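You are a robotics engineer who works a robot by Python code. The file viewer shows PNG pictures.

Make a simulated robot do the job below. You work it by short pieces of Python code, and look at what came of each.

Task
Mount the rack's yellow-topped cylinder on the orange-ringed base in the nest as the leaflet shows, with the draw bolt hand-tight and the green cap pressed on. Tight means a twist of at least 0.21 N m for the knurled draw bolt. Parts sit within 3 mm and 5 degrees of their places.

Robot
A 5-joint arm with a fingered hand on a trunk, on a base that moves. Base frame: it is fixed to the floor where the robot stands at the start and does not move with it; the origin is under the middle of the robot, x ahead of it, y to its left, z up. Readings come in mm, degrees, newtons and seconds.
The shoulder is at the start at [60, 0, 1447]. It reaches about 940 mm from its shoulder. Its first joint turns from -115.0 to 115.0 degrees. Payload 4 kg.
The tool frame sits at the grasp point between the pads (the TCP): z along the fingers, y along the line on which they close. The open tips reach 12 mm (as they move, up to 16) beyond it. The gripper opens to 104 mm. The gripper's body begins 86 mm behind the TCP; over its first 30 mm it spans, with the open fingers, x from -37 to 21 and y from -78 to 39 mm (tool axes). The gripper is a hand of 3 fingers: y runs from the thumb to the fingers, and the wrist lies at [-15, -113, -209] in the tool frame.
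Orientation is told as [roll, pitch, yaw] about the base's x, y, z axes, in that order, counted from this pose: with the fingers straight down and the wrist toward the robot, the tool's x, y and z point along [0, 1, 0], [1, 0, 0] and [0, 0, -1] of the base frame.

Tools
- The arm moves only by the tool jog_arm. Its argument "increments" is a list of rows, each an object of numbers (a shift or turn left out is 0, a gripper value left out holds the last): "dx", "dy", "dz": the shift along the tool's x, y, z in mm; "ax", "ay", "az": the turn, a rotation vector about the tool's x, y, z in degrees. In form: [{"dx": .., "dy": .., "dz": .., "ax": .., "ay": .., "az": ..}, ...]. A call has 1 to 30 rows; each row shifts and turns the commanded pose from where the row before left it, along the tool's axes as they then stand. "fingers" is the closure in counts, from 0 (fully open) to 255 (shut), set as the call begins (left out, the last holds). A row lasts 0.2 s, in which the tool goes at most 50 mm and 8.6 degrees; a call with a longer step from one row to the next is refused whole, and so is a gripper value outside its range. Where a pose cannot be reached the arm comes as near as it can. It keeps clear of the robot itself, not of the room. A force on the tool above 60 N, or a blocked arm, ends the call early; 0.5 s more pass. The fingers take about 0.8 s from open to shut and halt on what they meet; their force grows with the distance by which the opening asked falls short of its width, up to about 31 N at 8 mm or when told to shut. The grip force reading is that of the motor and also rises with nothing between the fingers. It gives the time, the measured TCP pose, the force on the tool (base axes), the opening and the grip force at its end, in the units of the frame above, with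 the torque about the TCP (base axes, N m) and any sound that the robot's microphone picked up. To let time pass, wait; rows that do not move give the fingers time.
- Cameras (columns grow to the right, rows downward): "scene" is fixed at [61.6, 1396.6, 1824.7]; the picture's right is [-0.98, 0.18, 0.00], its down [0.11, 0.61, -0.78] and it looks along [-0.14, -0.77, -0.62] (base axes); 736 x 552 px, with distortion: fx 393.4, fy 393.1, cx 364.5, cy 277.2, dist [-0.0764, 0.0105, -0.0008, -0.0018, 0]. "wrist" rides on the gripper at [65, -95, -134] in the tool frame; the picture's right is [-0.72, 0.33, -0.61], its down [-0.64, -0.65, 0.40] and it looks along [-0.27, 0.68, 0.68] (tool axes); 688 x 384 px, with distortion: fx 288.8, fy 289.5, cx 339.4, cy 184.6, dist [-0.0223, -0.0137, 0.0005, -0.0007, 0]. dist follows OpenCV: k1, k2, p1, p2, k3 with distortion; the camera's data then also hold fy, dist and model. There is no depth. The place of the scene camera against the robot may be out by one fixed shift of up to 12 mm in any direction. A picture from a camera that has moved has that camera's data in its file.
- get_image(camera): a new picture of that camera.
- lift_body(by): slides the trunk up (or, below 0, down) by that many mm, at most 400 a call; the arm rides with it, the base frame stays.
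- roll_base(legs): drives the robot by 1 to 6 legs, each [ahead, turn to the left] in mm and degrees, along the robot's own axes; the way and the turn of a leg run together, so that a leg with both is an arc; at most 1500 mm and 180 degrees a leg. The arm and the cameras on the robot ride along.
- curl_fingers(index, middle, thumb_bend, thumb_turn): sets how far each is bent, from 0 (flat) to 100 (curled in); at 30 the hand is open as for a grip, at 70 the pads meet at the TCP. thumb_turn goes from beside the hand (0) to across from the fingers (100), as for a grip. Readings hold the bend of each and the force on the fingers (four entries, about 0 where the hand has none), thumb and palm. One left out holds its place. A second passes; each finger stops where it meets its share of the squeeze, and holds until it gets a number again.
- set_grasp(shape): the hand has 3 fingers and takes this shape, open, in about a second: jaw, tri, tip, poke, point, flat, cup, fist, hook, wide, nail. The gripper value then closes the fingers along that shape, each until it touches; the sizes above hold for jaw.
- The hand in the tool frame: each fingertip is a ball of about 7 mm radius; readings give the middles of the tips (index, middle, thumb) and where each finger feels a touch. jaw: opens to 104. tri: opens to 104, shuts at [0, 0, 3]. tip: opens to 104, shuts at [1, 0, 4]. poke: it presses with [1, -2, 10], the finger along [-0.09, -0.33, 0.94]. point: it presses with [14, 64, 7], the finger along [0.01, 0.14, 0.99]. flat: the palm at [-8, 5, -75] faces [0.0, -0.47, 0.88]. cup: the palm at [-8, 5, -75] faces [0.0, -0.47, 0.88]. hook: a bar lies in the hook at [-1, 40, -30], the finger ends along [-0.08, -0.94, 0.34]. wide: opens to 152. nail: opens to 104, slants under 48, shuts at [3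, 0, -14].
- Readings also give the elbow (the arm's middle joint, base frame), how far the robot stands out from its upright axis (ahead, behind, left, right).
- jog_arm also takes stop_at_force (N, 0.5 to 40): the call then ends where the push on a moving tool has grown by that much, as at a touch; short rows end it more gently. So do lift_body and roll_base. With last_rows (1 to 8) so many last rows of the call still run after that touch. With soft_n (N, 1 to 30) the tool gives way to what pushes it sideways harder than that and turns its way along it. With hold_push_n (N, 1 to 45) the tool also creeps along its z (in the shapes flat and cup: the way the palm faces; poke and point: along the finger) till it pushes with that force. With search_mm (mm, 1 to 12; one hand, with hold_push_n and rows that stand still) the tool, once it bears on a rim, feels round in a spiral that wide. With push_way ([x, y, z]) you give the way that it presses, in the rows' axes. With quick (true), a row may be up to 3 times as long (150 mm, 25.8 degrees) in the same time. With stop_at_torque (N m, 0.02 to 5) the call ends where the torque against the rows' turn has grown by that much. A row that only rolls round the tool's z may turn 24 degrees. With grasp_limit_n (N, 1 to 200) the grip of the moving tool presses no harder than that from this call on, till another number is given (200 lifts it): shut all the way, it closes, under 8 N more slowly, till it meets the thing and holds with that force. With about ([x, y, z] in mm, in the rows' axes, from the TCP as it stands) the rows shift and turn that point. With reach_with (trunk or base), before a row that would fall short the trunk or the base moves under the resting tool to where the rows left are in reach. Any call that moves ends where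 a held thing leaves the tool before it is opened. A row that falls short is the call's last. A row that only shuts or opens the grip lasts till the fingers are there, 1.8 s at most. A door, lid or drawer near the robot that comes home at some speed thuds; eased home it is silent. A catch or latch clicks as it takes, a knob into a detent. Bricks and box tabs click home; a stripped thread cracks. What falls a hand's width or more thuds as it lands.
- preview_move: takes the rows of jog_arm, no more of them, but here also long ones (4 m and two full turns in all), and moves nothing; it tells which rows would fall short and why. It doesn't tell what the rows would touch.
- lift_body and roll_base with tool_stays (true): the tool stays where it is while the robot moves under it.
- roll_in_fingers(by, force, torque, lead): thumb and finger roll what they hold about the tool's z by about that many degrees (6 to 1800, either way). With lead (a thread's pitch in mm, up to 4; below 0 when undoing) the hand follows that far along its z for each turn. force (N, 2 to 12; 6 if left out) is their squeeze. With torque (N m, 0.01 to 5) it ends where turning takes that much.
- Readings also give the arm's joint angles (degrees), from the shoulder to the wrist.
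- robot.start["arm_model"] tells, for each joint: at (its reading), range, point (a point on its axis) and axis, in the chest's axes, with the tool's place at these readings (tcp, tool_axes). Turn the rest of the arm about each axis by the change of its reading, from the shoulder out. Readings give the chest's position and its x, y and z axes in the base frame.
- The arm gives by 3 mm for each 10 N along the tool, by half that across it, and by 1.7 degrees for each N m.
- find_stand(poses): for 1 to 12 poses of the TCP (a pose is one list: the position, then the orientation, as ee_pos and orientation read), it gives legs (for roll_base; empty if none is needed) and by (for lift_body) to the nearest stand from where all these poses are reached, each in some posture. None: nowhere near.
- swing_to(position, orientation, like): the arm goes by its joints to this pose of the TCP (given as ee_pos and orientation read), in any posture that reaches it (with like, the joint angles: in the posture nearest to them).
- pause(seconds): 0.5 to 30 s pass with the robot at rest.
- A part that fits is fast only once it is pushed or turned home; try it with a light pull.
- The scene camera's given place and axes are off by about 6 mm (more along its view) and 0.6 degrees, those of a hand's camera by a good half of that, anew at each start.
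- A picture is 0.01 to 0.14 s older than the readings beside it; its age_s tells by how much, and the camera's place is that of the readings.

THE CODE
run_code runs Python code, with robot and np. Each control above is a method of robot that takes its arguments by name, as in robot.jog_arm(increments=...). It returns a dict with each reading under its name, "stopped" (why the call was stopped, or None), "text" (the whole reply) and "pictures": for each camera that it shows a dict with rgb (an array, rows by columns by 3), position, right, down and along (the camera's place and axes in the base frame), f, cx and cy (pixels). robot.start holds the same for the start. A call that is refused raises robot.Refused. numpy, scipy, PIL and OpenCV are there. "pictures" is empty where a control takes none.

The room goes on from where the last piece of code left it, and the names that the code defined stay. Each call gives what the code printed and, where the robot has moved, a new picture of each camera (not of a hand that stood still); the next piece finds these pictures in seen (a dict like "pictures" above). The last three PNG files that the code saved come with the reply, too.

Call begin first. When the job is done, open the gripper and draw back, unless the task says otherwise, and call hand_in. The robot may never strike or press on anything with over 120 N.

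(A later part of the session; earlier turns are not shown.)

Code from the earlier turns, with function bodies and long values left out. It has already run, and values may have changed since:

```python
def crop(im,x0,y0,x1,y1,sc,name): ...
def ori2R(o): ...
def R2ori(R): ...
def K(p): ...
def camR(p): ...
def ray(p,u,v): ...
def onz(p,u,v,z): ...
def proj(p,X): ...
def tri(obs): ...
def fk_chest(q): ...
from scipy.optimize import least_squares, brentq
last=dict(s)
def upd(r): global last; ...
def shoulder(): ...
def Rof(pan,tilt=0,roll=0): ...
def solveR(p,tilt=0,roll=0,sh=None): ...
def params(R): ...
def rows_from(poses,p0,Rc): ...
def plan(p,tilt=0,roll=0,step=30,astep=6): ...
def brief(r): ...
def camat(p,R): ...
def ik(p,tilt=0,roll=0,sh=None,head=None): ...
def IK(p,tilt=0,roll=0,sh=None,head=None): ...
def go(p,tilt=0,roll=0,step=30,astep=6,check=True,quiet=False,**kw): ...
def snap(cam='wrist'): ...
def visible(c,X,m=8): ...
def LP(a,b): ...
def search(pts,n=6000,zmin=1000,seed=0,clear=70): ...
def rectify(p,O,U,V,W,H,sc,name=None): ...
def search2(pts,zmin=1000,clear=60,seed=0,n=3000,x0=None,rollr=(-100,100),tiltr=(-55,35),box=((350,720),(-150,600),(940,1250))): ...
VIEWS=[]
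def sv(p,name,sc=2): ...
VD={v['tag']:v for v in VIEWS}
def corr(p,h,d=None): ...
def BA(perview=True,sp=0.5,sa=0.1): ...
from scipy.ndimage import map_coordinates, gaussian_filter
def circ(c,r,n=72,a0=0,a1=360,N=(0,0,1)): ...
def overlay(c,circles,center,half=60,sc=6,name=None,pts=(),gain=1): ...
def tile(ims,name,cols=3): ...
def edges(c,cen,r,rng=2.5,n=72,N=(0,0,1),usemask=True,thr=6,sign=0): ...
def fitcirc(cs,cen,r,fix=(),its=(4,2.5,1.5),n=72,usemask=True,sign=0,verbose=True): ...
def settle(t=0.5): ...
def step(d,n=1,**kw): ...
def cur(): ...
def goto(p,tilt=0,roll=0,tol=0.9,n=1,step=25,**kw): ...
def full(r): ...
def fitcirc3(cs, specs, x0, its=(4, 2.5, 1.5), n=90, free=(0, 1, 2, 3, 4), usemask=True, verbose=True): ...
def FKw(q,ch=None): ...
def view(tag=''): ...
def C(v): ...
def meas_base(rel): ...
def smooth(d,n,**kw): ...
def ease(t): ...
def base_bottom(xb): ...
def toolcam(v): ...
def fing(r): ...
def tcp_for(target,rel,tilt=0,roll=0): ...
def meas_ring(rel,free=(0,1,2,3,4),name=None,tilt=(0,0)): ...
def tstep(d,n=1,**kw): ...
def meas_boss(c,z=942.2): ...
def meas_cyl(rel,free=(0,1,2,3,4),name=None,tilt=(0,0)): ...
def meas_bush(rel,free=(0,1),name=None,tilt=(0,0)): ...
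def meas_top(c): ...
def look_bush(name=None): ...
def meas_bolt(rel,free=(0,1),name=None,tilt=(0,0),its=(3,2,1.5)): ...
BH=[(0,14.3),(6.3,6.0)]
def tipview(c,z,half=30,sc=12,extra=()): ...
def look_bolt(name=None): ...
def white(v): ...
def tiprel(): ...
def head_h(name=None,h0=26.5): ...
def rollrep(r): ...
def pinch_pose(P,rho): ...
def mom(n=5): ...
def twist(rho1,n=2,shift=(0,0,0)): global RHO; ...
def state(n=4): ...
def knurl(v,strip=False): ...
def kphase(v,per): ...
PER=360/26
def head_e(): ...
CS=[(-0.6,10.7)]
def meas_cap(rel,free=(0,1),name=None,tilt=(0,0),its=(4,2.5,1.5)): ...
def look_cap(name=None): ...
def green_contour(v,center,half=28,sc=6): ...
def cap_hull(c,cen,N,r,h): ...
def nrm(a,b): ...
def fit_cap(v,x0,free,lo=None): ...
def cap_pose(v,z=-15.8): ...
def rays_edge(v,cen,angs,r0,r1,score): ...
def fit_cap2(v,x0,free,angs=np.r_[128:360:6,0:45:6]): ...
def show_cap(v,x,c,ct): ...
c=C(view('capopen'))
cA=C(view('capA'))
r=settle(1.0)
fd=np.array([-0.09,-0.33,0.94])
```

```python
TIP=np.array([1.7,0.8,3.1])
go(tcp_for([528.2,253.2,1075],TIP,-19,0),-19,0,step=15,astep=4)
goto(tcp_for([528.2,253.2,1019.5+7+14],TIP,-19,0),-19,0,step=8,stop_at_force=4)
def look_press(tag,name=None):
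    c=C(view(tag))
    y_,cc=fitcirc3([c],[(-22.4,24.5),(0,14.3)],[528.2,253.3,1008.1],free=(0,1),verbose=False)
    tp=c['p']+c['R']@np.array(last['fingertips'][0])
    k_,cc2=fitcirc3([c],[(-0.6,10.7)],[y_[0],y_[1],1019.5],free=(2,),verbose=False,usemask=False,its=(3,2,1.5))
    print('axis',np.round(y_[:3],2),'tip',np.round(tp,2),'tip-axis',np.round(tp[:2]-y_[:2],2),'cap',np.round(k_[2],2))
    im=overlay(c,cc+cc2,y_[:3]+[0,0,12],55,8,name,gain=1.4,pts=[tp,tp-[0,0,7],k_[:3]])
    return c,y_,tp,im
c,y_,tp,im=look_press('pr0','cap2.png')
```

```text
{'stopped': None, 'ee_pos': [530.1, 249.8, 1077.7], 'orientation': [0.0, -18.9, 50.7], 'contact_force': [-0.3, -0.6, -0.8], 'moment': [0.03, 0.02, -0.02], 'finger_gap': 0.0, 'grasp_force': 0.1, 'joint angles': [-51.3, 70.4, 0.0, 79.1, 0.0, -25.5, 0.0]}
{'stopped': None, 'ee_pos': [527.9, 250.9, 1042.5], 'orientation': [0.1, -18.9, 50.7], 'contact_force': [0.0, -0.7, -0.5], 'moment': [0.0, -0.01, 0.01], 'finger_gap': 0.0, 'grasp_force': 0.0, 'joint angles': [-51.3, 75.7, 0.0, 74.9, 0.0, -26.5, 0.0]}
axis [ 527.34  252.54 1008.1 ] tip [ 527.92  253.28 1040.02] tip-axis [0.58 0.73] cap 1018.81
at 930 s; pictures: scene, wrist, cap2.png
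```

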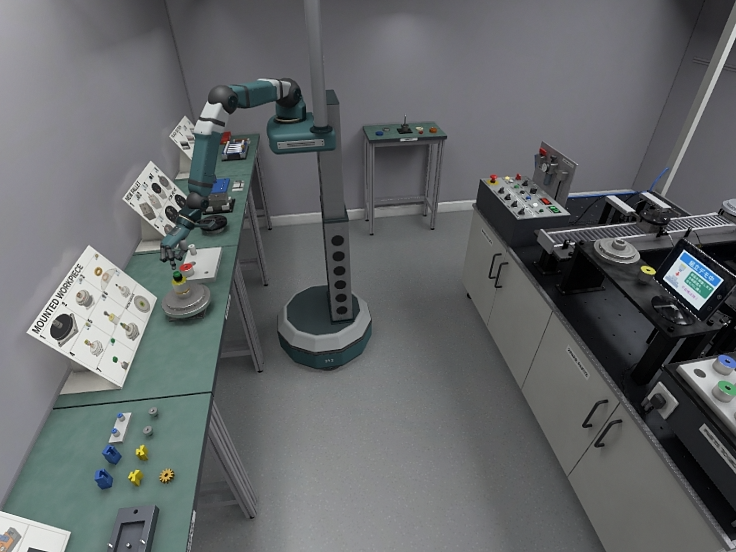

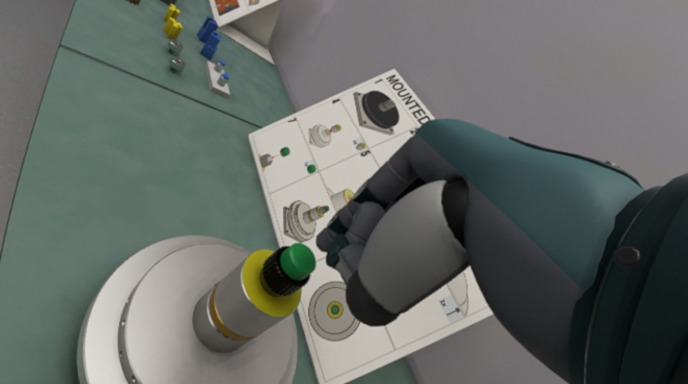

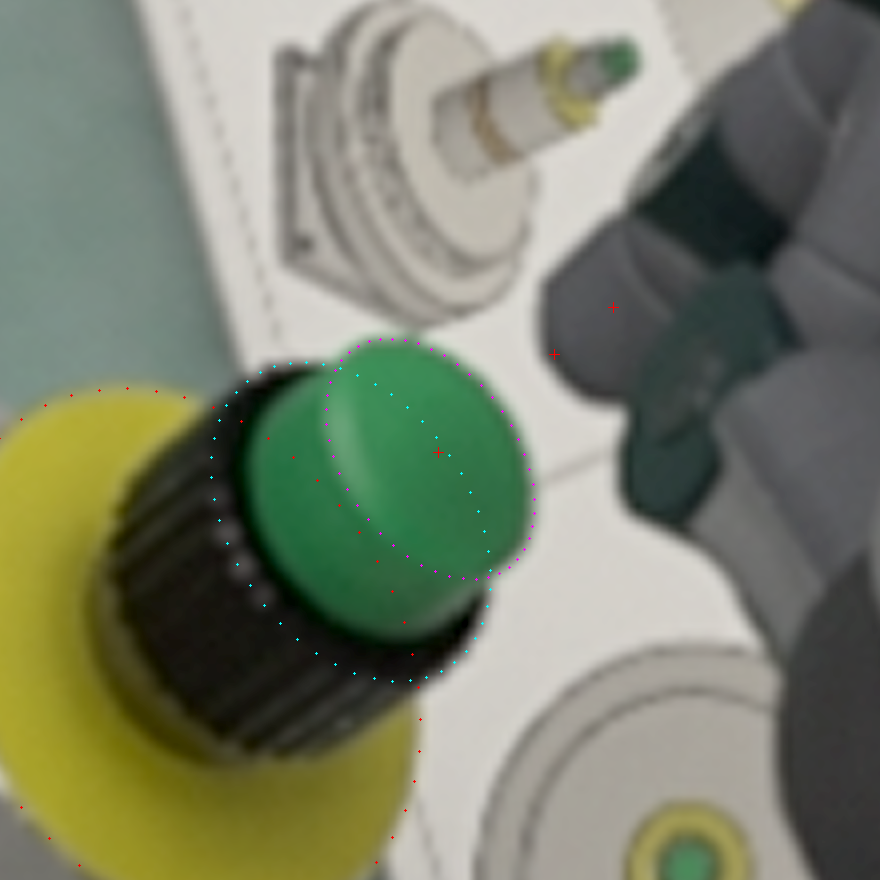

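```python
r=step([-0.3,-0.3,-9],5,stop_at_force=2);brief(r)
c,y_,tp,im0=look_press('pr1')
r=step([0,0,-8],16,stop_at_force=2);print(r['text'])
M,F,sd=mom(3);print(F,M)
c,y_,tp,im1=look_press('pr2')
tile([im0,im1],'cap2.png',2)
```

```text
{'stopped': None, 'ee_pos': [529.3, 250.5, 1033.7], 'orientation': [0.1, -18.9, 50.7], 'contact_force': [0.8, -0.4, 0.0], 'moment': [0.0, -0.01, -0.01], 'finger_gap': 0.0, 'grasp_force': 0.0, 'joint angles': [-51.3, 77.1, 0.0, 73.8, 0.0, -26.8, 0.0]}
axis [ 527.9   253.07 1008.1 ] tip [ 528.21  253.11 1031.18] tip-axis [0.3  0.04] cap 1018.87
time_s: 934.4
ee_pos: [529.1, 250.2, 1028.9]
orientation: [0.1, -18.9, 50.7]
contact_force: [0.8, -1.0, 1.0]
moment: [0.0, 0.01, -0.03]
finger_gap: 0.0
grasp_force: 0.0
shape: poke
bend: [71.0, 93.0, 100.0, 100.0]
finger forces: [1.1, 0.0, 0.0, 0.0, 0.1, 0.0]
fingertips: [[1.7, 0.8, 3.1], [-8.7, -4.4, -47.3], [6.0, -3.3, -41.0]]
touch: [[4.8, 3.3, 11.4], -, -]
joint angles: [-51.3, 77.7, 0.0, 73.3, 0.0, -27.0, 0.0]
elbow: [299.7, -52.2, 1485.7]
joints allow a turn about the tool's z of: [0.0, 0.0]
trunk travel left (down, up): [-960.0, 30.0]
robot x, y, heading: [25.3, -313.3, -0.7]
stands out: [534.0, 286.0, 594.0, 326.0]
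chest position: [23.5, -314.9, 1447.5]
chest axes: [[0.9999, -0.0108, 0.0], [0.0108, 0.9999, -0.0002], [0.0, 0.0002, 1.0]]
stopped in row 12: the force on the tool changed by as much as was asked; the commanded pose now lies on the row's line, as far along as the tool got
[0.48       0.09666667 1.42333333] [-0.00333333 -0.01333333 -0.00333333]
axis [ 528.5   253.31 1008.1 ] tip [ 527.82  252.56 1026.33] tip-axis [-0.68 -0.75] cap 1018.71
at 937 s; pictures: scene, wrist, cap2.png
```

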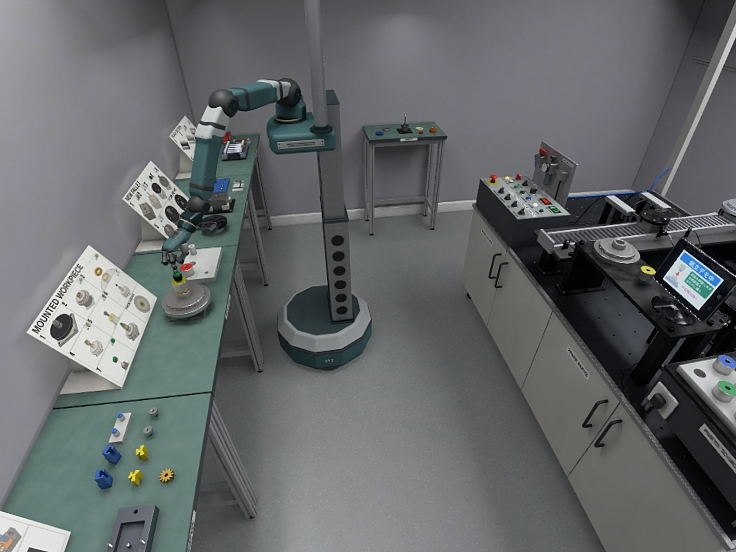

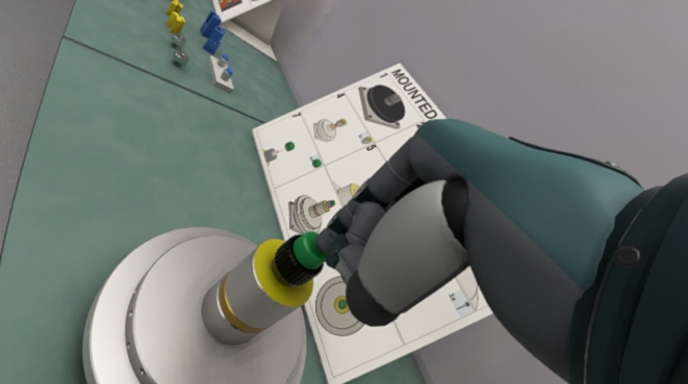

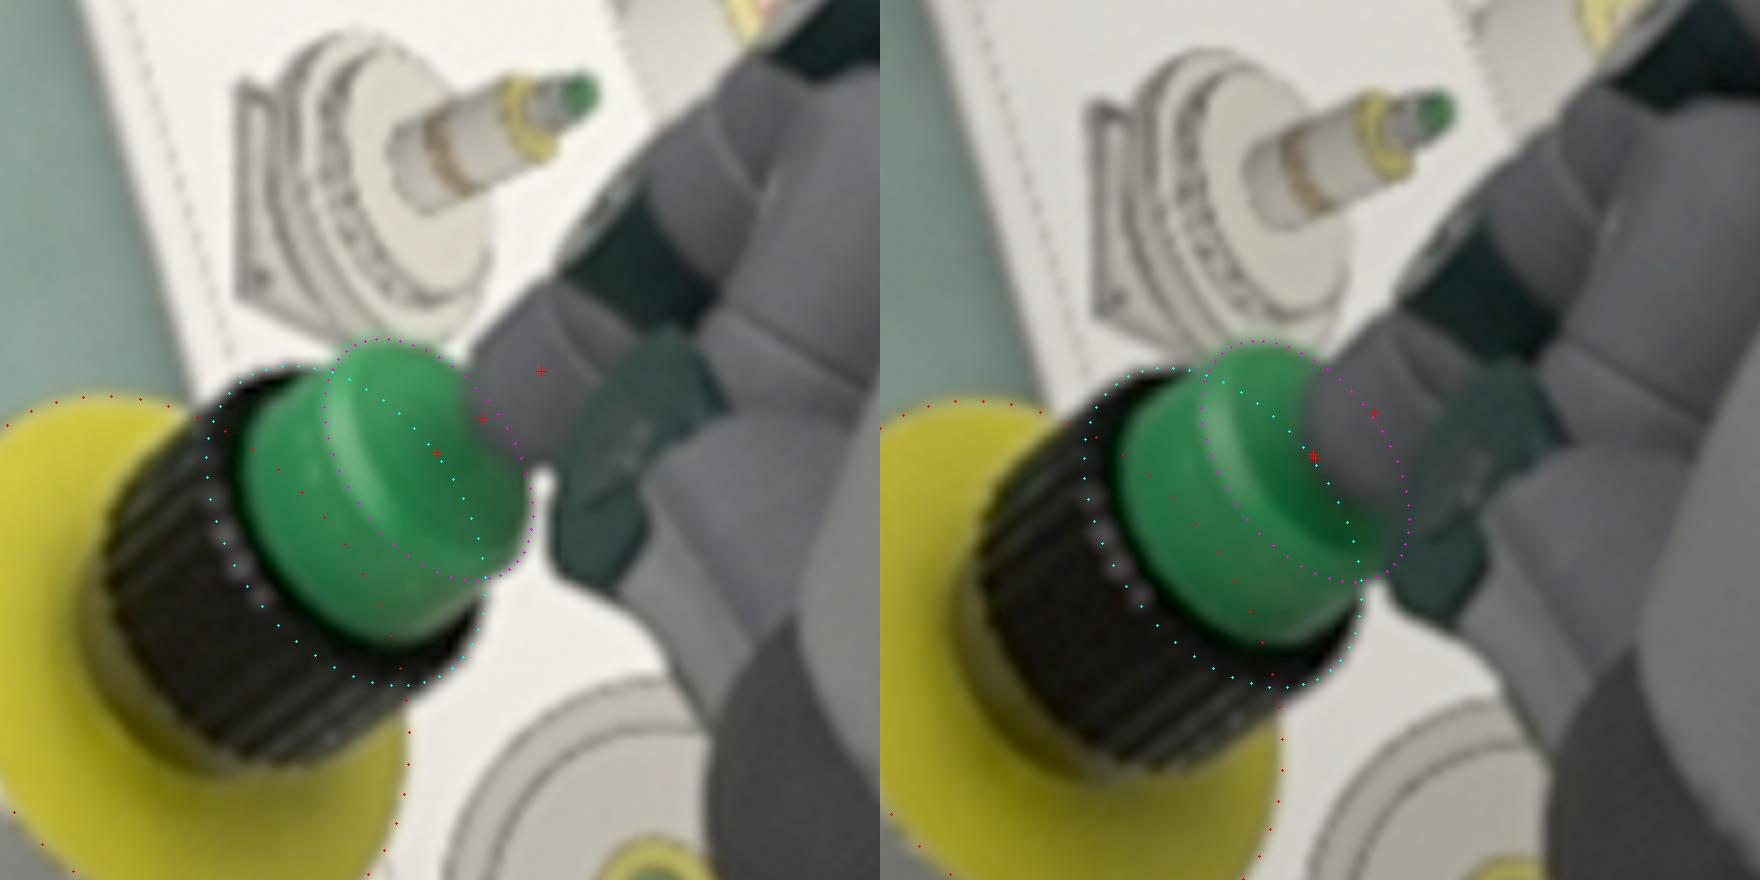

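```python
T=[]
for i in range(4):
    r=settle();T.append(r['touch'][0] if r.get('touch') else None)
print(T)
T=np.mean([t for t in T if t is not None],0)
cp=c['p']+c['R']@T;off=cp[:2]-y_[:2];print('contact',cp,'off',off)
r=step([0,0,3],3)
r=step([-off[0]*0.9,-off[1]*0.9,0],3,stop_at_force=2);brief(r)
r=step([0,0,-5],12,stop_at_force=2);brief(r)
M,F,sd=mom(3);print(F,M,last['touch'])
c,y_,tp,im1=look_press('pr3','cap2.png')
if last['touch']: print('contact off',(c['p']+c['R']@np.array(last['touch'][0]))-y_[:3])
```

```text
[[4.6, 3.5, 11.6], [4.7, 2.9, 11.4], [5.6, 1.0, 9.8], [5.8, -3.0, 9.0]]
contact [ 527.12393505  257.21899797 1020.17572674] off [-1.37347597  3.90946127]
{'stopped': None, 'ee_pos': [529.5, 247.2, 1031.1], 'orientation': [0.0, -19.2, 50.4], 'contact_force': [-0.2, 0.3, -0.3], 'moment': [0.0, -0.01, 0.01], 'finger_gap': 0.0, 'grasp_force': 0.0, 'joint angles': [-51.0, 77.3, 0.0, 74.2, 0.0, -27.7, 0.0]}
{'stopped': "stopped in row 9: the force on the tool changed by as much as was asked; the commanded pose now lies on the row's line, as far along as the tool got", 'ee_pos': [529.6, 247.3, 1029.3], 'orientation': [0.0, -19.2, 50.5], 'contact_force': [1.4, 0.0, 1.4], 'moment': [0.03, -0.01, 0.0], 'finger_gap': 0.0, 'grasp_force': 0.0, 'joint angles': [-51.0, 77.6, 0.0, 73.9, 0.0, -27.6, -0.1]}
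[0.34       0.10333333 1.16666667] [ 0.00333333 -0.02       -0.01666667] [[2.7, -0.1, 10.0], None, None]
axis [ 528.    252.85 1008.1 ] tip [ 526.67  248.92 1026.95] tip-axis [-1.33 -3.93] cap 1018.7
contact off [-0.86847989 -4.16133605 12.42834512]
at 945 s; pictures: scene, wrist, cap2.png
```

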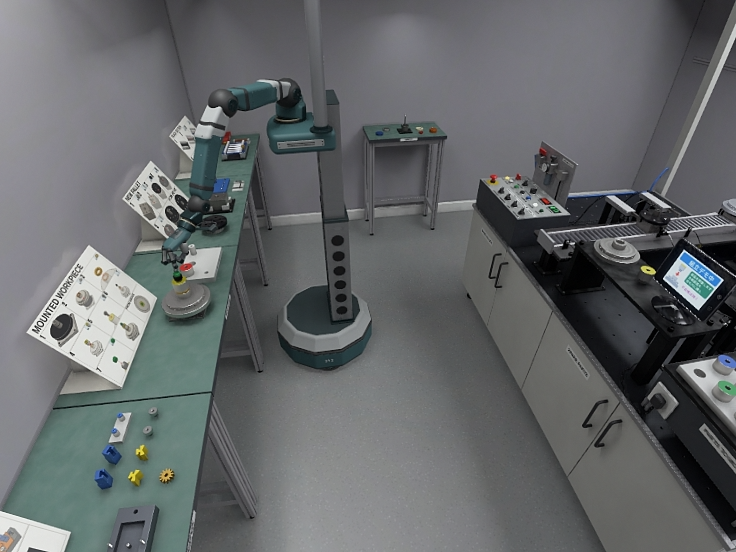

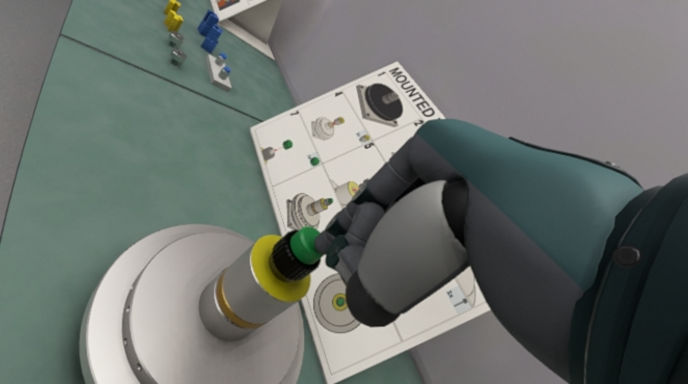

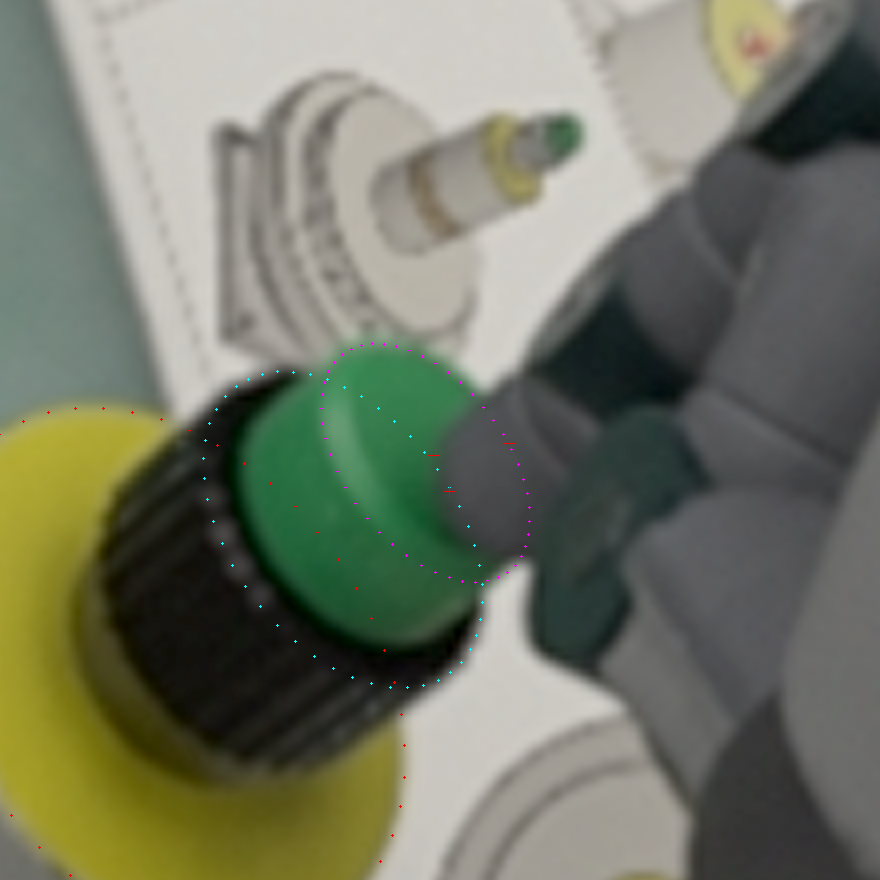

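```python
off=tp[:2]-y_[:2]
r=step([0,0,3],3)
r=step([-off[0]*0.8,-off[1]*0.8,0],3,stop_at_force=2)
r=step([0,0,-5],12,stop_at_force=2);brief(r)
c,y_,tp,im0=look_press('pr4')
def extra(r):
    keys=('time_s','ee_pos','orientation','contact_force','mean force','moment','finger_gap','grasp_force','shape','bend','finger forces','fingertips','touch','joint angles','elbow','joints allow','trunk travel','robot x','stands out','chest')
    return [l for l in r['text'].split('\n') if not l.startswith(keys)]
ims=[im0]
if np.linalg.norm(tp[:2]-y_[:2])<2.5:
  for Fp in (6,12):
    pw=list(cur()[1].T@np.array([0,0,-1.]))
    r=upd(robot.jog_arm(increments=[{}]*8,hold_push_n=Fp,push_way=pw));print(Fp,extra(r));fing(r)
    c,y_,tp,im=look_press('pr_%d'%Fp);ims.append(im)
tile(ims,'cap2.png',3)
```

```text
{'stopped': "stopped in row 10: the force on the tool changed by as much as was asked; the commanded pose now lies on the row's line, as far along as the tool got", 'ee_pos': [531.0, 250.9, 1028.3], 'orientation': [0.1, -19.2, 50.5], 'contact_force': [-0.3, -1.3, 0.8], 'moment': [0.03, 0.03, -0.01], 'finger_gap': 0.0, 'grasp_force': 0.0, 'joint angles': [-51.2, 78.0, 0.0, 73.0, 0.0, -27.0, 0.0]}
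axis [ 527.3   252.77 1008.1 ] tip [ 529.71  253.12 1026.48] tip-axis [2.42 0.35] cap 1019.14
6 []
{'stopped': None, 'ee_pos': [531.2, 250.2, 1028.5], 'mean force': [0.04, 0.04, 4.84], 'finger_gap': 0.0, 'grasp_force': 0.0, 'finger forces': [6.0, 0.1, 0.0, 0.0, 0.1, 0.0], 'fingertips': [[2.5, 0.9, 3.3], [-8.7, -4.4, -47.3], [6.0, -3.3, -41.0]], 'touch': [[4.1, 4.4, 11.2], None, None]}
axis [ 527.47  253.1  1008.1 ] tip [ 530.57  253.92 1026.15] tip-axis [3.11 0.83] cap 1019.18
12 ['heard: snap']
{'stopped': None, 'ee_pos': [533.1, 251.2, 1029.4], 'mean force': [-0.14, -0.49, 10.93], 'finger_gap': 0.0, 'grasp_force': 0.0, 'finger forces': [11.8, 0.0, 0.1, 0.0, 0.0, 0.0], 'fingertips': [[2.5, 0.9, 3.3], [-8.7, -4.4, -47.3], [6.0, -3.3, -41.0]], 'touch': [[4.8, 3.5, 11.5], None, None]}
axis [ 527.38  252.73 1008.1 ] tip [ 531.23  254.02 1025.47] tip-axis [3.85 1.29] cap 1019.13
at 955 s; pictures: scene, wrist
```

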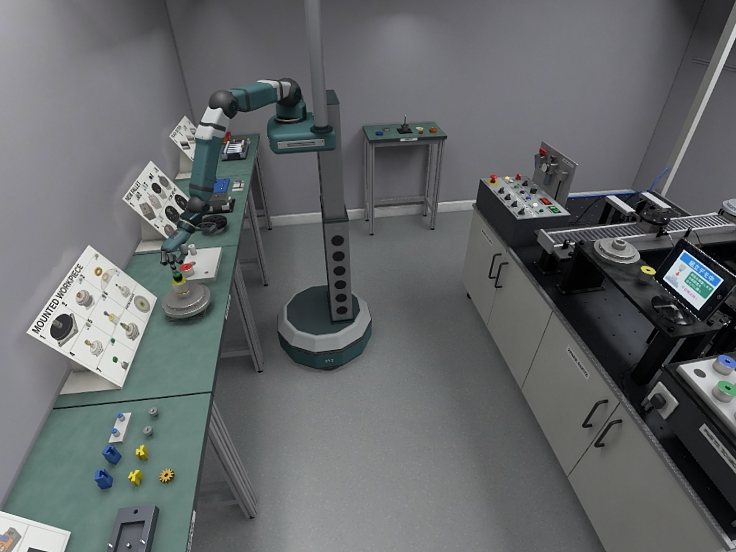

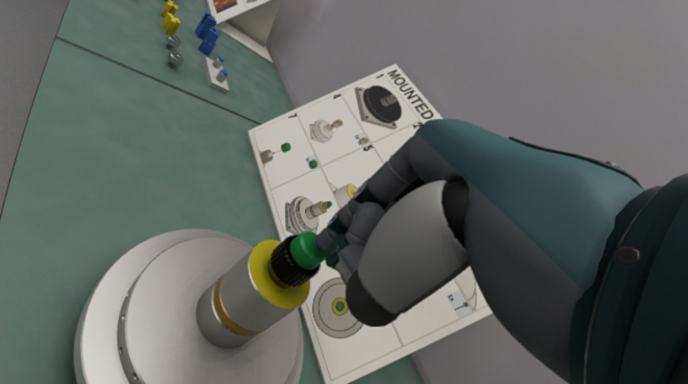

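```python
im_pressed=ims[-1]
r=step([0,0,8],8);print(extra(r));fing(r)
r=step([0,0,12],4);print(extra(r))
c,y_,tp,im1=look_press('after1')
tile([im_pressed,im1],'cap3.png',2)
x_,cc=fitcirc3([c],[(-0.6,10.7)],[y_[0],y_[1],1019.0],free=(0,1,2),usemask=False)
```

```text
[]
{'stopped': None, 'ee_pos': [532.5, 250.4, 1029.1], 'mean force': None, 'finger_gap': 0.0, 'grasp_force': 0.0, 'finger forces': [2.4, 0.1, 0.0, 0.0, 0.1, 0.0], 'fingertips': [[3.6, -8.0, -1.0], [-8.7, -4.4, -47.3], [6.0, -3.3, -41.0]], 'touch': [[7.6, -8.3, 6.8], None, None]}
[]
axis [ 528.13  253.64 1008.1 ] tip [ 530.04  253.57 1037.68] tip-axis [ 1.91 -0.07] cap 1019.2
[ 526.5   252.91 1020.7     0.      0.  ] n [85] mad 0.25
at 959 s; pictures: scene, wrist, cap3.png
```

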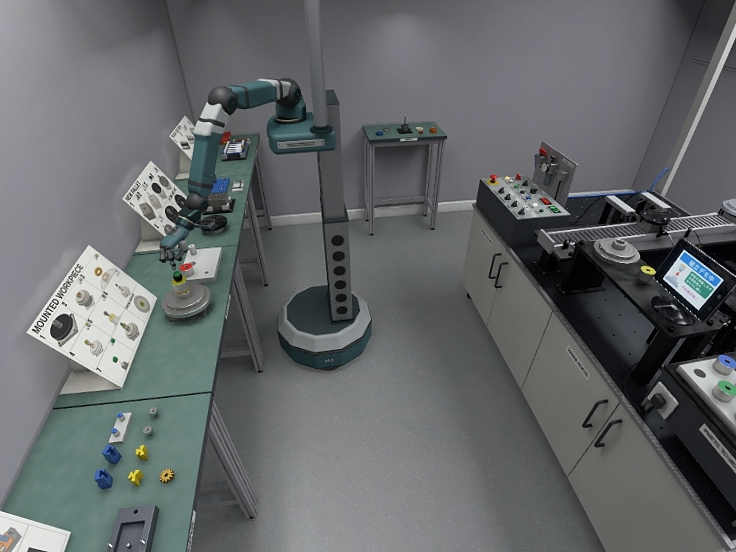

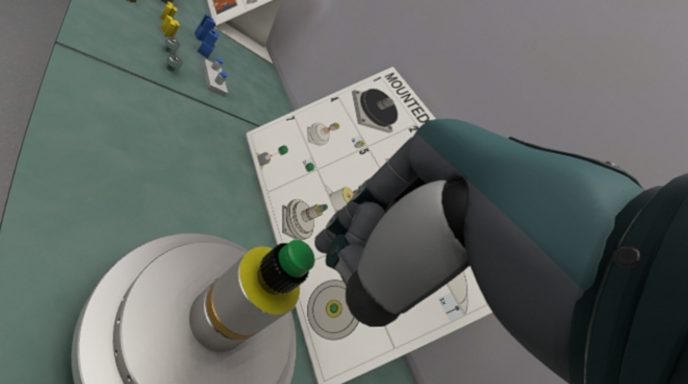

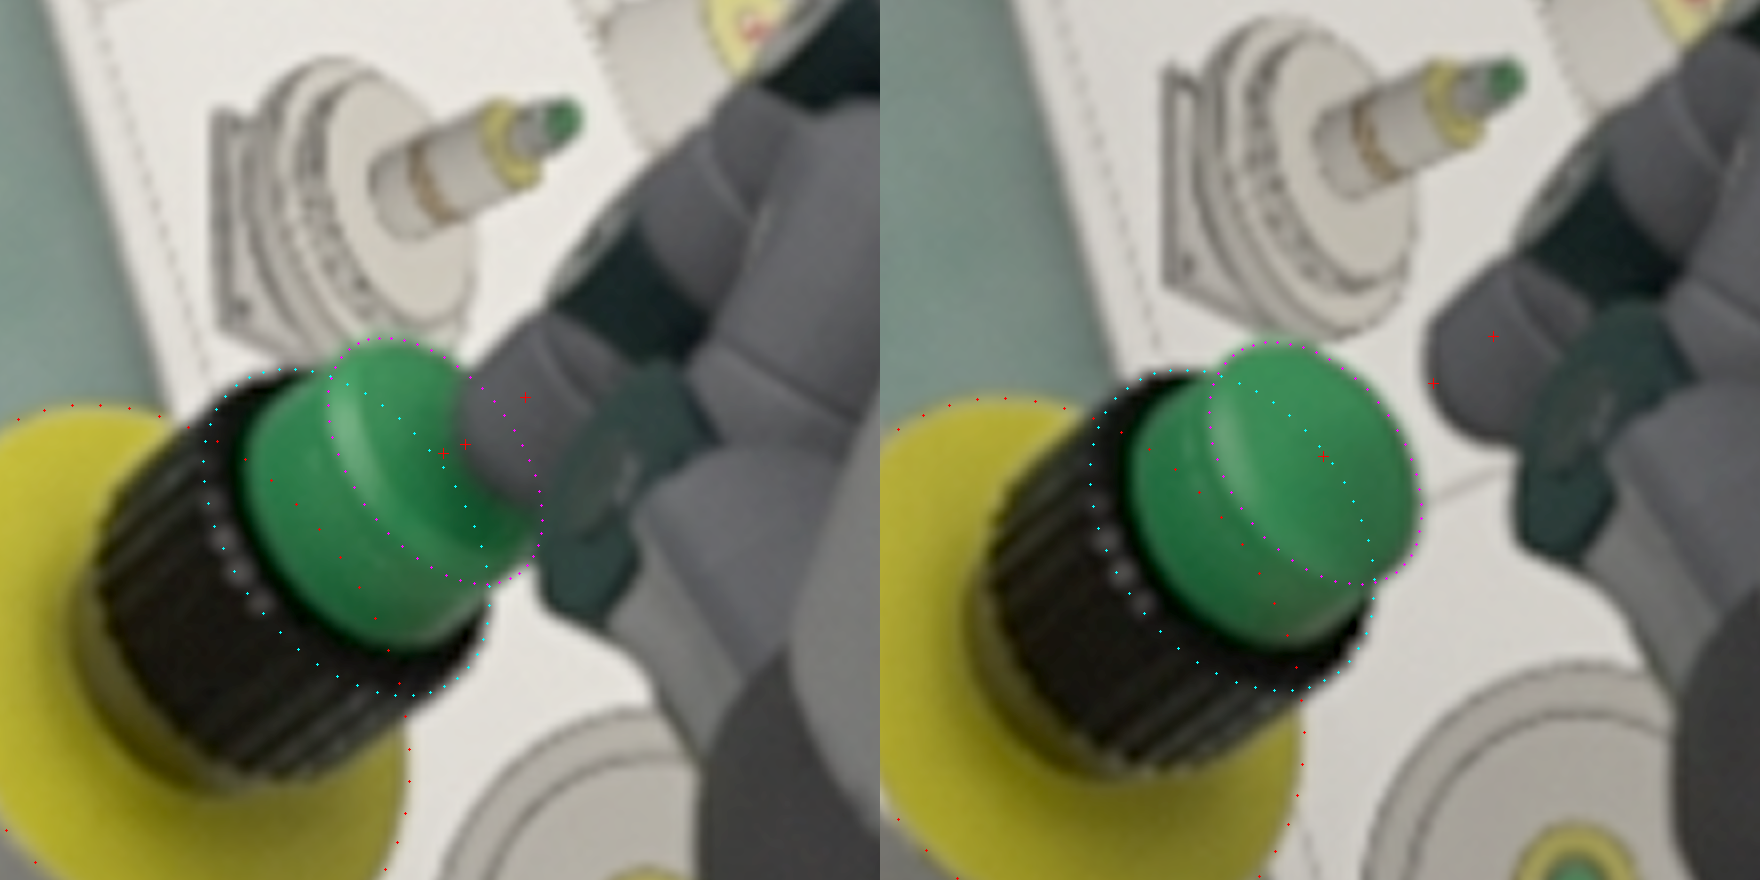

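```python
print(PER)
for v in VIEWS[-45:]:
    print(v['tag'],np.round(v['ee']),end='; ')
r=step([0,0,40],5)
r=upd(robot.set_grasp(shape='nail'));r=upd(robot.jog_arm(increments=[{}]*4,fingers=172));fing(r)
go([570,215,1075],5,0,step=15,astep=4)
c1=C(view('fin1'))
y_,cc=fitcirc3([c1],[(-22.4,24.5),(0,14.3)],[528.2,253.3,1008.1],free=(0,1))
x_,cc2=fitcirc3([c1],[(-0.6,10.7)],[y_[0],y_[1],1019.0],free=(0,1),usemask=False)
overlay(c1,cc+cc2,y_[:3]-[0,0,20],60,8,'cap3.png',gain=1.4)
```

```text
13.846153846153847
kn [ 528.  253. 1004.]; kn [ 527.  254. 1004.]; kn [ 528.  252. 1003.]; kn [ 529.  252. 1003.]; kn [ 529.  252. 1003.]; kn [ 529.  252. 1003.]; kn [ 529.  252. 1003.]; kn [ 528.  252. 1003.]; kn [ 529.  252. 1003.]; kn [ 529.  252. 1004.]; kn [ 529.  252. 1004.]; kn [ 528.  252. 1004.]; h [ 529.  253. 1045.]; cap1 [497. -74. 913.]; c [497. -76. 880.]; c [498. -75. 868.]; c [498. -75. 867.]; c [498. -75. 879.]; c [ 499.  -76. 1045.]; c [ 534.  252. 1026.]; c [ 531.  250. 1013.]; c [ 531.  250. 1012.]; c [ 533.  251. 1010.]; c [ 532.  251. 1009.]; c [ 532.  251. 1008.]; c [ 532.  250. 1006.]; c [ 531.  251. 1004.]; c [ 532.  251. 1004.]; c [ 534.  251. 1003.]; c [ 534.  251. 1003.]; c [ 533.  251. 1003.]; c [ 532.  251. 1003.]; c [ 534.  251. 1004.]; c [ 533.  251. 1002.]; c [ 534.  250. 1002.]; capopen [ 534.  252. 1000.]; capA [ 533.  252. 1064.]; pr0 [ 528.  251. 1043.]; pr1 [ 529.  251. 1034.]; pr2 [ 529.  250. 1029.]; pr3 [ 530.  247. 1029.]; pr4 [ 531.  250. 1029.]; pr_6 [ 531.  250. 1028.]; pr_12 [ 533.  251. 1029.]; after1 [ 532.  250. 1041.]; {'stopped': None, 'ee_pos': [531.5, 249.4, 1080.8], 'mean force': [0.09, 0.03, 0.17], 'finger_gap': 33.3, 'grasp_force': 0.1, 'finger forces': [0.1, 0.0, 0.0, 0.0, 0.1, 0.0], 'fingertips': [[1.9, 23.3, -13.6], [-8.7, -4.4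, -47.3], [0.9, -24.8, -14.8]], 'touch': None}
{'stopped': None, 'ee_pos': [569.1, 215.9, 1074.7], 'orientation': [0.1, 4.9, 46.2], 'contact_force': [-0.2, -0.1, 0.5], 'moment': [0.01, -0.01, -0.02], 'finger_gap': 33.3, 'grasp_force': 0.0, 'joint angles': [-47.0, 73.7, 0.0, 58.9, 0.0, 15.2, 0.1]}
[ 527.75  253.66 1008.1     0.      0.  ] n [78, 75] mad 0.48
[ 527.74  253.88 1019.      0.      0.  ] n [81] mad 0.39
at 966 s; pictures: scene, wrist, cap3.png
```

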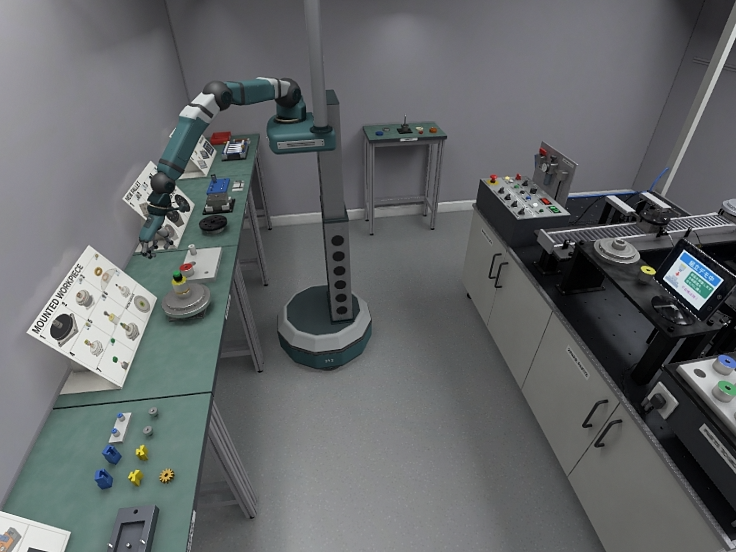

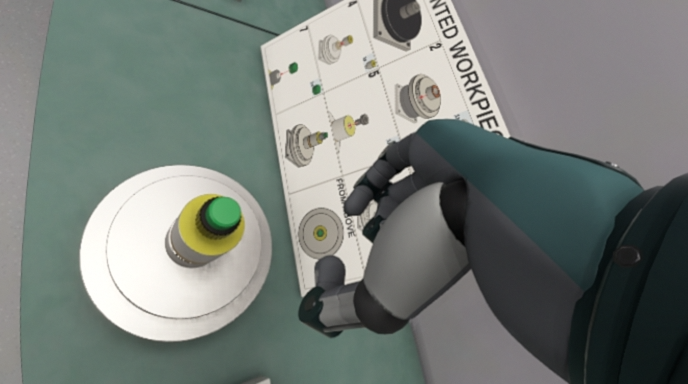

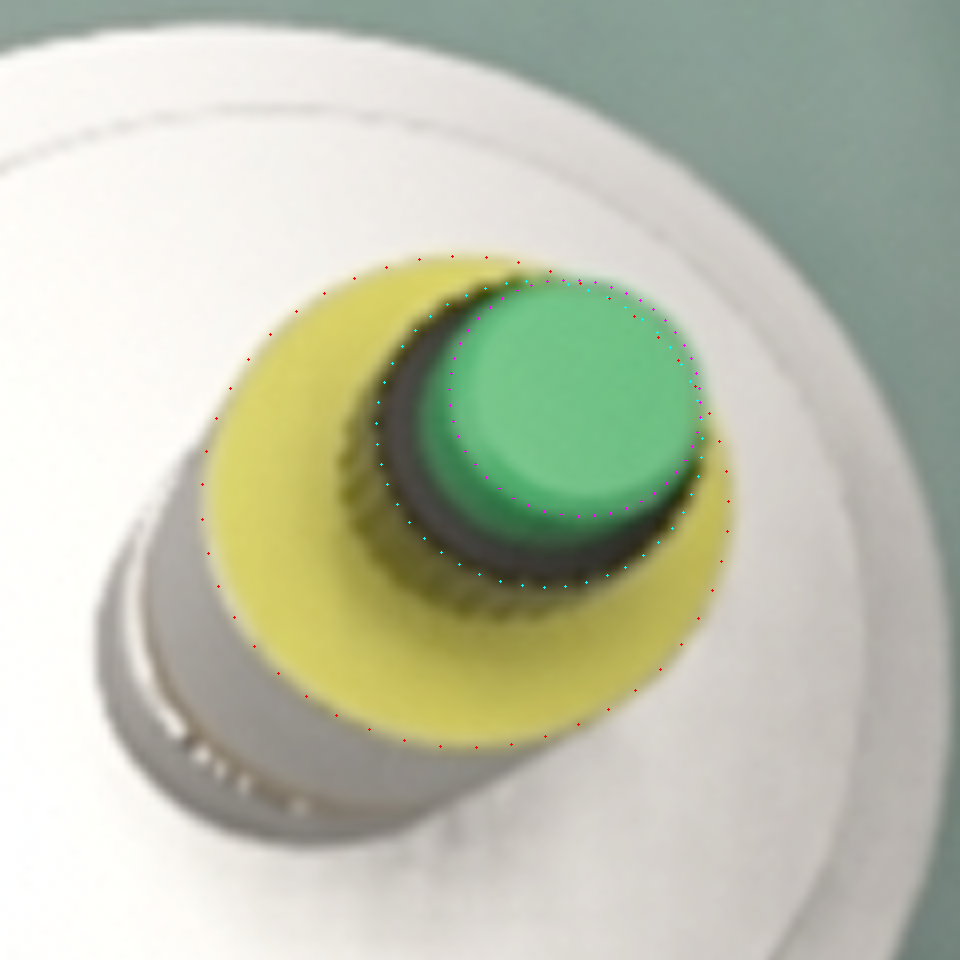

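```python
pT=tcp_for([528.0,253.0,1003.3],[3.2,-1.0,0],0,0);print(pT)
go(pT+[0,0,55],0,0,step=15,astep=4)
goto(pT+[0,0,15],0,0,step=8,stop_at_force=3)
goto(pT,0,0,step=3,stop_at_force=2)
v=view('kn_fin')
kn=[w for w in VIEWS if w['tag']=='kn']
print([np.round(kphase(w,PER),2) for w in kn[-4:]], 'now',kphase(v,PER), 'capopen',kphase(VD['capopen'],PER))
c=C(v)
y_,cc=fitcirc3([c],[(-22.4,24.5),(0,14.3)],[528.2,253.3,1008.1],free=(0,1))
print('axis in tool',c['R'].T@(y_[:3]+[0,0,8]-c['p']))
tile([overlay(C(kn[-1]),[],np.array([528.2,253.2,1005]),45,9,None,gain=1.8),overlay(c,[],y_[:3]-[0,0,3],45,9,None,gain=1.8)],'cap3.png',2)
```

```text
[ 531.10599204  251.73793287 1003.3       ]
{'stopped': None, 'ee_pos': [532.6, 250.0, 1059.8], 'orientation': [0.0, 0.1, 50.3], 'contact_force': [0.8, 0.3, 0.2], 'moment': [0.01, 0.02, 0.03], 'finger_gap': 33.3, 'grasp_force': 0.0, 'joint angles': [-51.0, 74.8, 0.0, 61.7, 0.0, 6.7, 0.1]}
{'stopped': None, 'ee_pos': [531.0, 250.1, 1017.4], 'orientation': [0.0, 0.1, 50.6], 'contact_force': [-0.3, 0.4, -0.2], 'moment': [0.01, -0.02, -0.02], 'finger_gap': 33.3, 'grasp_force': 0.0, 'joint angles': [-51.2, 80.8, 0.0, 56.8, 0.0, 5.5, -0.1]}
{'stopped': None, 'ee_pos': [530.9, 251.8, 1003.1], 'orientation': [0.0, 0.1, 50.6], 'contact_force': [0.1, 0.0, -0.2], 'moment': [-0.01, 0.0, 0.02], 'finger_gap': 33.3, 'grasp_force': 0.1, 'joint angles': [-51.2, 83.5, 0.0, 54.0, 0.0, 5.6, 0.0]}
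[array([  3.73, 235.73]), array([  1.73, 246.71]), array([  0.95, 250.57]), array([  1.23, 234.45])] now (np.float64(2.487237744261524), np.float64(199.51452949765815)) capopen (np.float64(2.174607912161981), np.float64(212.25772568985698))
[ 528.61  253.12 1008.1     0.      0.  ] n [52, 31] mad 0.24
axis in tool [  2.51299202  -0.88978666 -13.31231219]
at 973 s; pictures: scene, wrist, cap3.png
```

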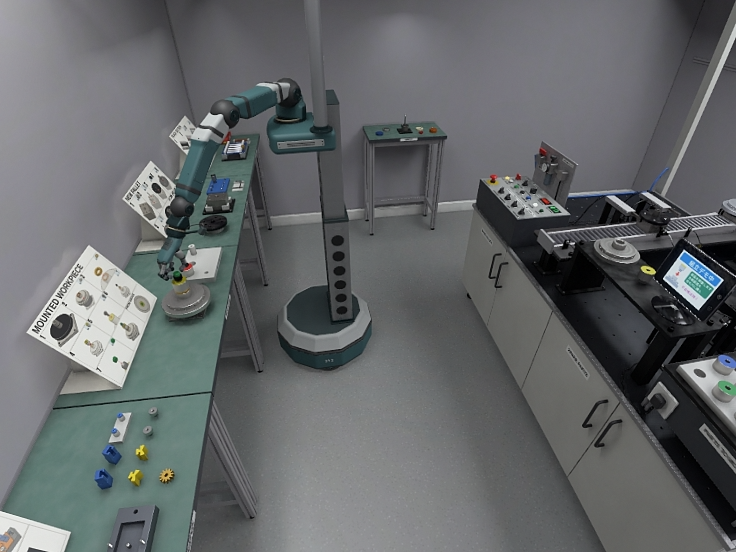

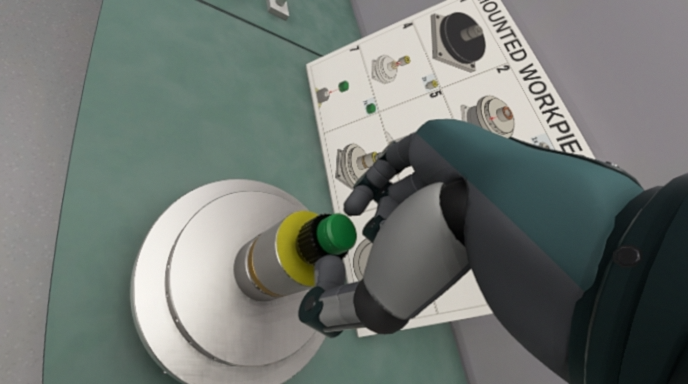

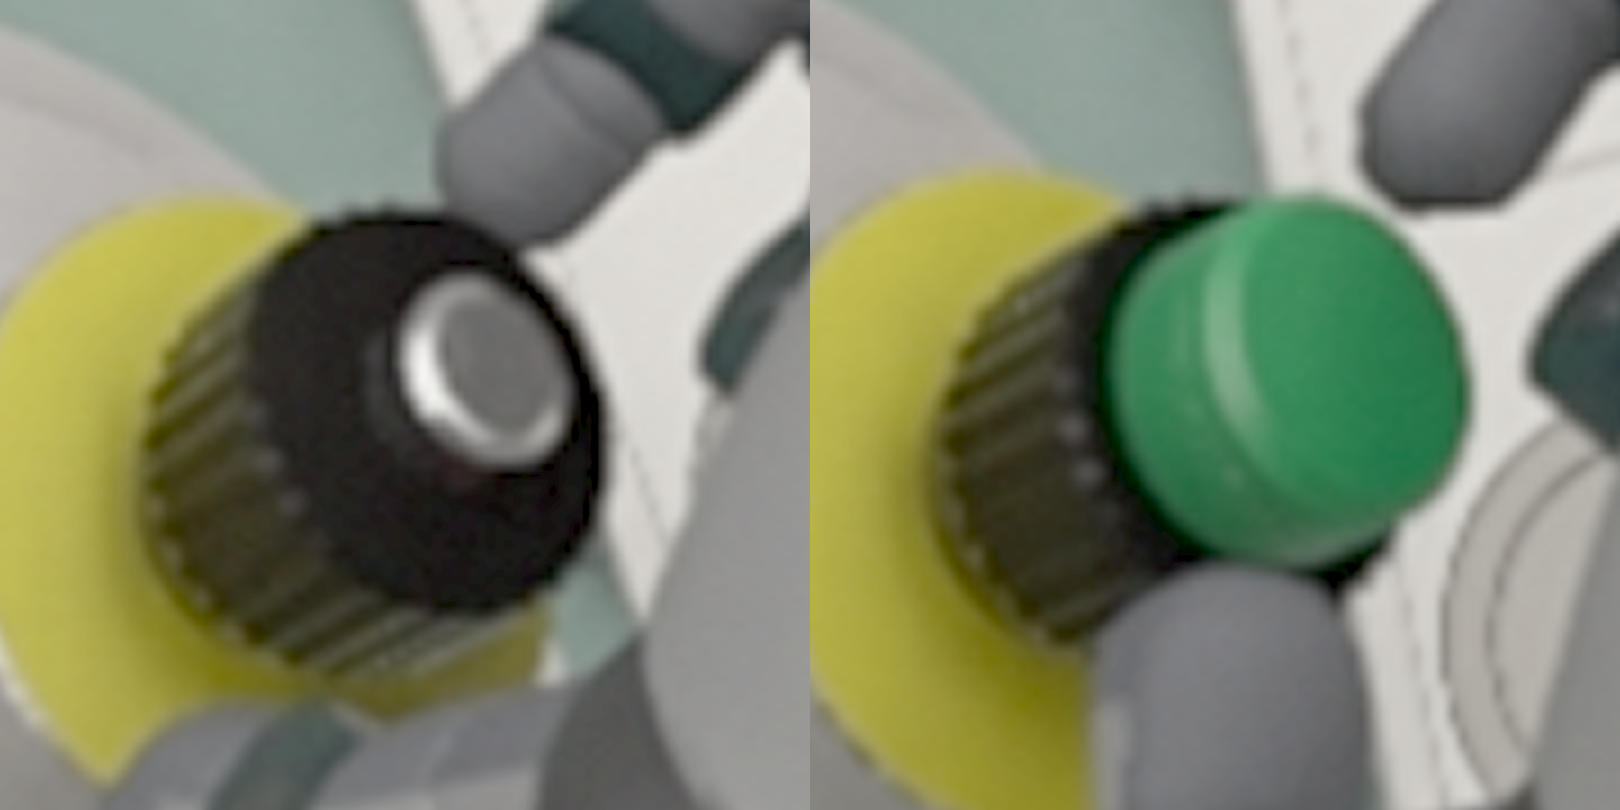

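```python
def kph2(v):
    c=C(v)
    # use only the arcs seen in both: yellow rim and head rim on the left/top side
    x=np.array([528.4,253.2,1008.1])
    n=120
    for rng in (3,2,1.5):
        E=[]
        for dz,r_,lo,hi in ((-22.4,24.5,110,190),(0,14.3,80,125)):
            i,e,nr=edges(c,x+[0,0,dz],r_,rng,n,usemask=False)
            P=circ(x+[0,0,dz],r_,n)[i];a=np.degrees(np.arctan2(P[:,1]-x[1],P[:,0]-x[0]))%360
            m=(a>lo)&(a<hi);E.append((dz,r_,np.array(i)[m],e[m],nr[m]))
        f=lambda y:np.concatenate([((proj(c,circ(np.array([y[0],y[1],1008.1+dz]),r_,n)[i])-e)*nr).sum(1) for dz,r_,i,e,nr in E if len(i)])
        x[:2]=least_squares(f,x[:2],loss='cauchy',f_scale=.4).x
    th=np.arange(120,230,0.5);zs=np.arange(-13,1.0,0.25)
    X=np.stack([x[0]+14.3*np.cos(np.radians(th))[None]+0*zs[:,None],x[1]+14.3*np.sin(np.radians(th))[None]+0*zs[:,None],x[2]+zs[::-1,None]+0*th[None]],-1)
    uv=proj(c,X.reshape(-1,3));g=map_coordinates(c['rgb'].astype(float).mean(2),[uv[:,1],uv[:,0]],order=3).reshape(X.shape[:2])
    pr=g[12:44].mean(0);pr=pr-gaussian_filter(pr,12);w=np.exp(-((th-155)/18)**2)
    z=(pr*w*np.exp(-2j*np.pi*th/PER)).sum()
    return round(-np.angle(z)/(2*np.pi)*PER,2),round(abs(z)),np.round(x[:2],2)
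for w in kn[-5:]: print('kn',kph2(w))
for w in [u for u in VIEWS if u['tag']=='c'][-8:]: print('c',kph2(w))
print('capopen',kph2(VD['capopen']))
print('now',kph2(v))
for i in range(2): print('now',kph2(view('kn_fin')))
```

```text
kn (np.float64(4.73), 199, array([526.91, 252.77]))
kn (np.float64(4.4), 209, array([527.34, 253.15]))
kn (np.float64(2.05), 217, array([526.74, 252.7 ]))
kn (np.float64(1.29), 221, array([526.44, 252.71]))
kn (np.float64(1.9), 213, array([526.9 , 252.77]))
c (np.float64(1.92), 161, array([527.74, 252.86]))
c (np.float64(0.85), 172, array([528.89, 253.12]))
c (np.float64(1.68), 196, array([527.63, 252.72]))
c (np.float64(0.8), 187, array([529.27, 253.04]))
c (np.float64(0.86), 166, array([528.84, 252.77]))
c (np.float64(1.91), 177, array([527.56, 253.11]))
c (np.float64(1.42), 182, array([527.13, 252.5 ]))
c (np.float64(1.78), 192, array([527.18, 252.54]))
capopen (np.float64(1.54), 196, array([527.03, 253.12]))
now (np.float64(0.16), 177, array([528.72, 253.24]))
now (np.float64(0.33), 181, array([528.73, 253.22]))
now (np.float64(0.1), 183, array([528.72, 253.21]))
at 974 s; pictures: scene, wrist
```

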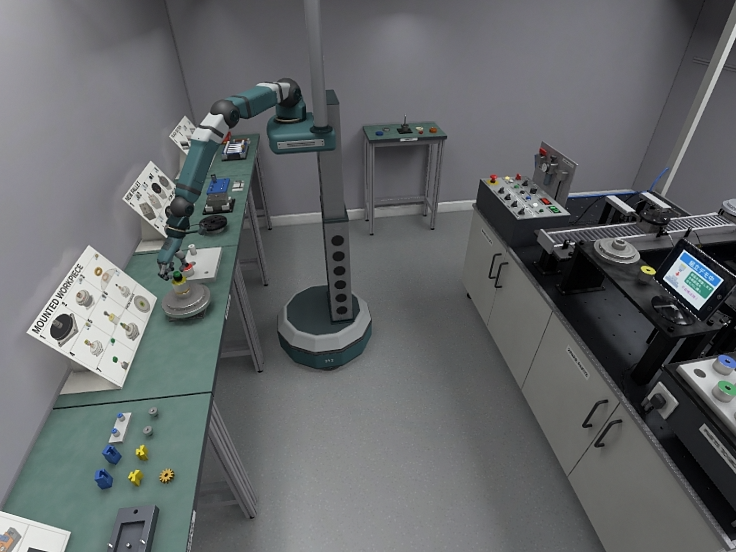

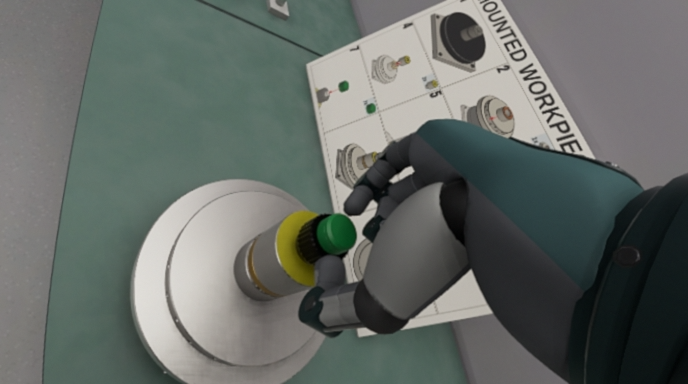

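```python
r=upd(robot.jog_arm(increments=[{}]*8,fingers=255,grasp_limit_n=3));fing(r);print(extra(r))
M,F0,sd=mom(4);print('F0',np.round(F0,2),np.round(cur()[0],2),last['finger forces'])
def cap_h(tag):
    c=C(view(tag))
    y_,cc=fitcirc3([c],[(-22.4,24.5),(0,14.3)],[528.2,253.3,1008.1],free=(0,1),verbose=False)
    k_,cc2=fitcirc3([c],[(-0.6,10.7)],[y_[0],y_[1],1019.5],free=(2,),verbose=False,usemask=False,its=(3,2,1.5))
    print(tag,'cap top',round(k_[2],2),'tcp z',round(c['p'][2],2))
    return overlay(c,cc+cc2,y_[:3]+[0,0,4],40,8,None,gain=1.5)
ims=[cap_h('pull0')]
for k in range(3):
    r=upd(robot.jog_arm(increments=[{'dz':-0.25}]*3,stop_at_force=1.5));print(r['stopped'],extra(r))
    M,F,sd=mom(4);print('F',np.round(F,2),last['finger_gap'],last['finger forces'],last['touch'])
    ims.append(cap_h('pull%d'%(k+1)))
    if F[2]<-1.3: break
tile(ims,'cap3.png',2)
```

```text
{'stopped': None, 'ee_pos': [531.2, 252.0, 1002.9], 'mean force': [1.16, 0.58, 0.06], 'finger_gap': 18.0, 'grasp_force': 2.2, 'finger forces': [3.6, 0.0, 0.0, 0.1, 1.8, 0.0], 'fingertips': [[3.1, 15.4, -14.4], [-9.2, -3.3, -53.4], [2.0, -18.3, -14.5]], 'touch': [[4.1, 10.3, -13.8], None, [2.8, -12.0, -14.0]]}
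[]
F0 [ 1.98  0.8  -0.04] [ 531.31  252.39 1002.82] [3.6, 0.1, 0.0, 0.1, 1.8, 0.0]
pull0 cap top 1018.67 tcp z 1002.72
None []
F [ 1.96  0.84 -0.04] 18.0 [3.8, 0.0, 0.1, 0.0, 1.9, 0.1] [[3.8, 10.0, -14.3], None, [2.4, -11.5, -14.3]]
pull1 cap top 1018.66 tcp z 1002.72
None []
F [ 2.41  2.   -0.02] 17.6 [4.1, 0.0, 0.0, 0.0, 1.2, 0.0] [[4.5, 10.0, -12.9], None, [3.0, -11.2, -14.0]]
pull2 cap top 1018.72 tcp z 1003.62
None []
F [ 2.96  1.6  -0.82] 17.7 [4.2, 0.0, 0.0, 0.0, 0.9, 0.0] [[2.2, 9.9, -13.1], None, [3.8, -10.6, -14.1]]
pull3 cap top 1018.47 tcp z 1004.08
at 990 s; pictures: scene, wrist, cap3.png
```

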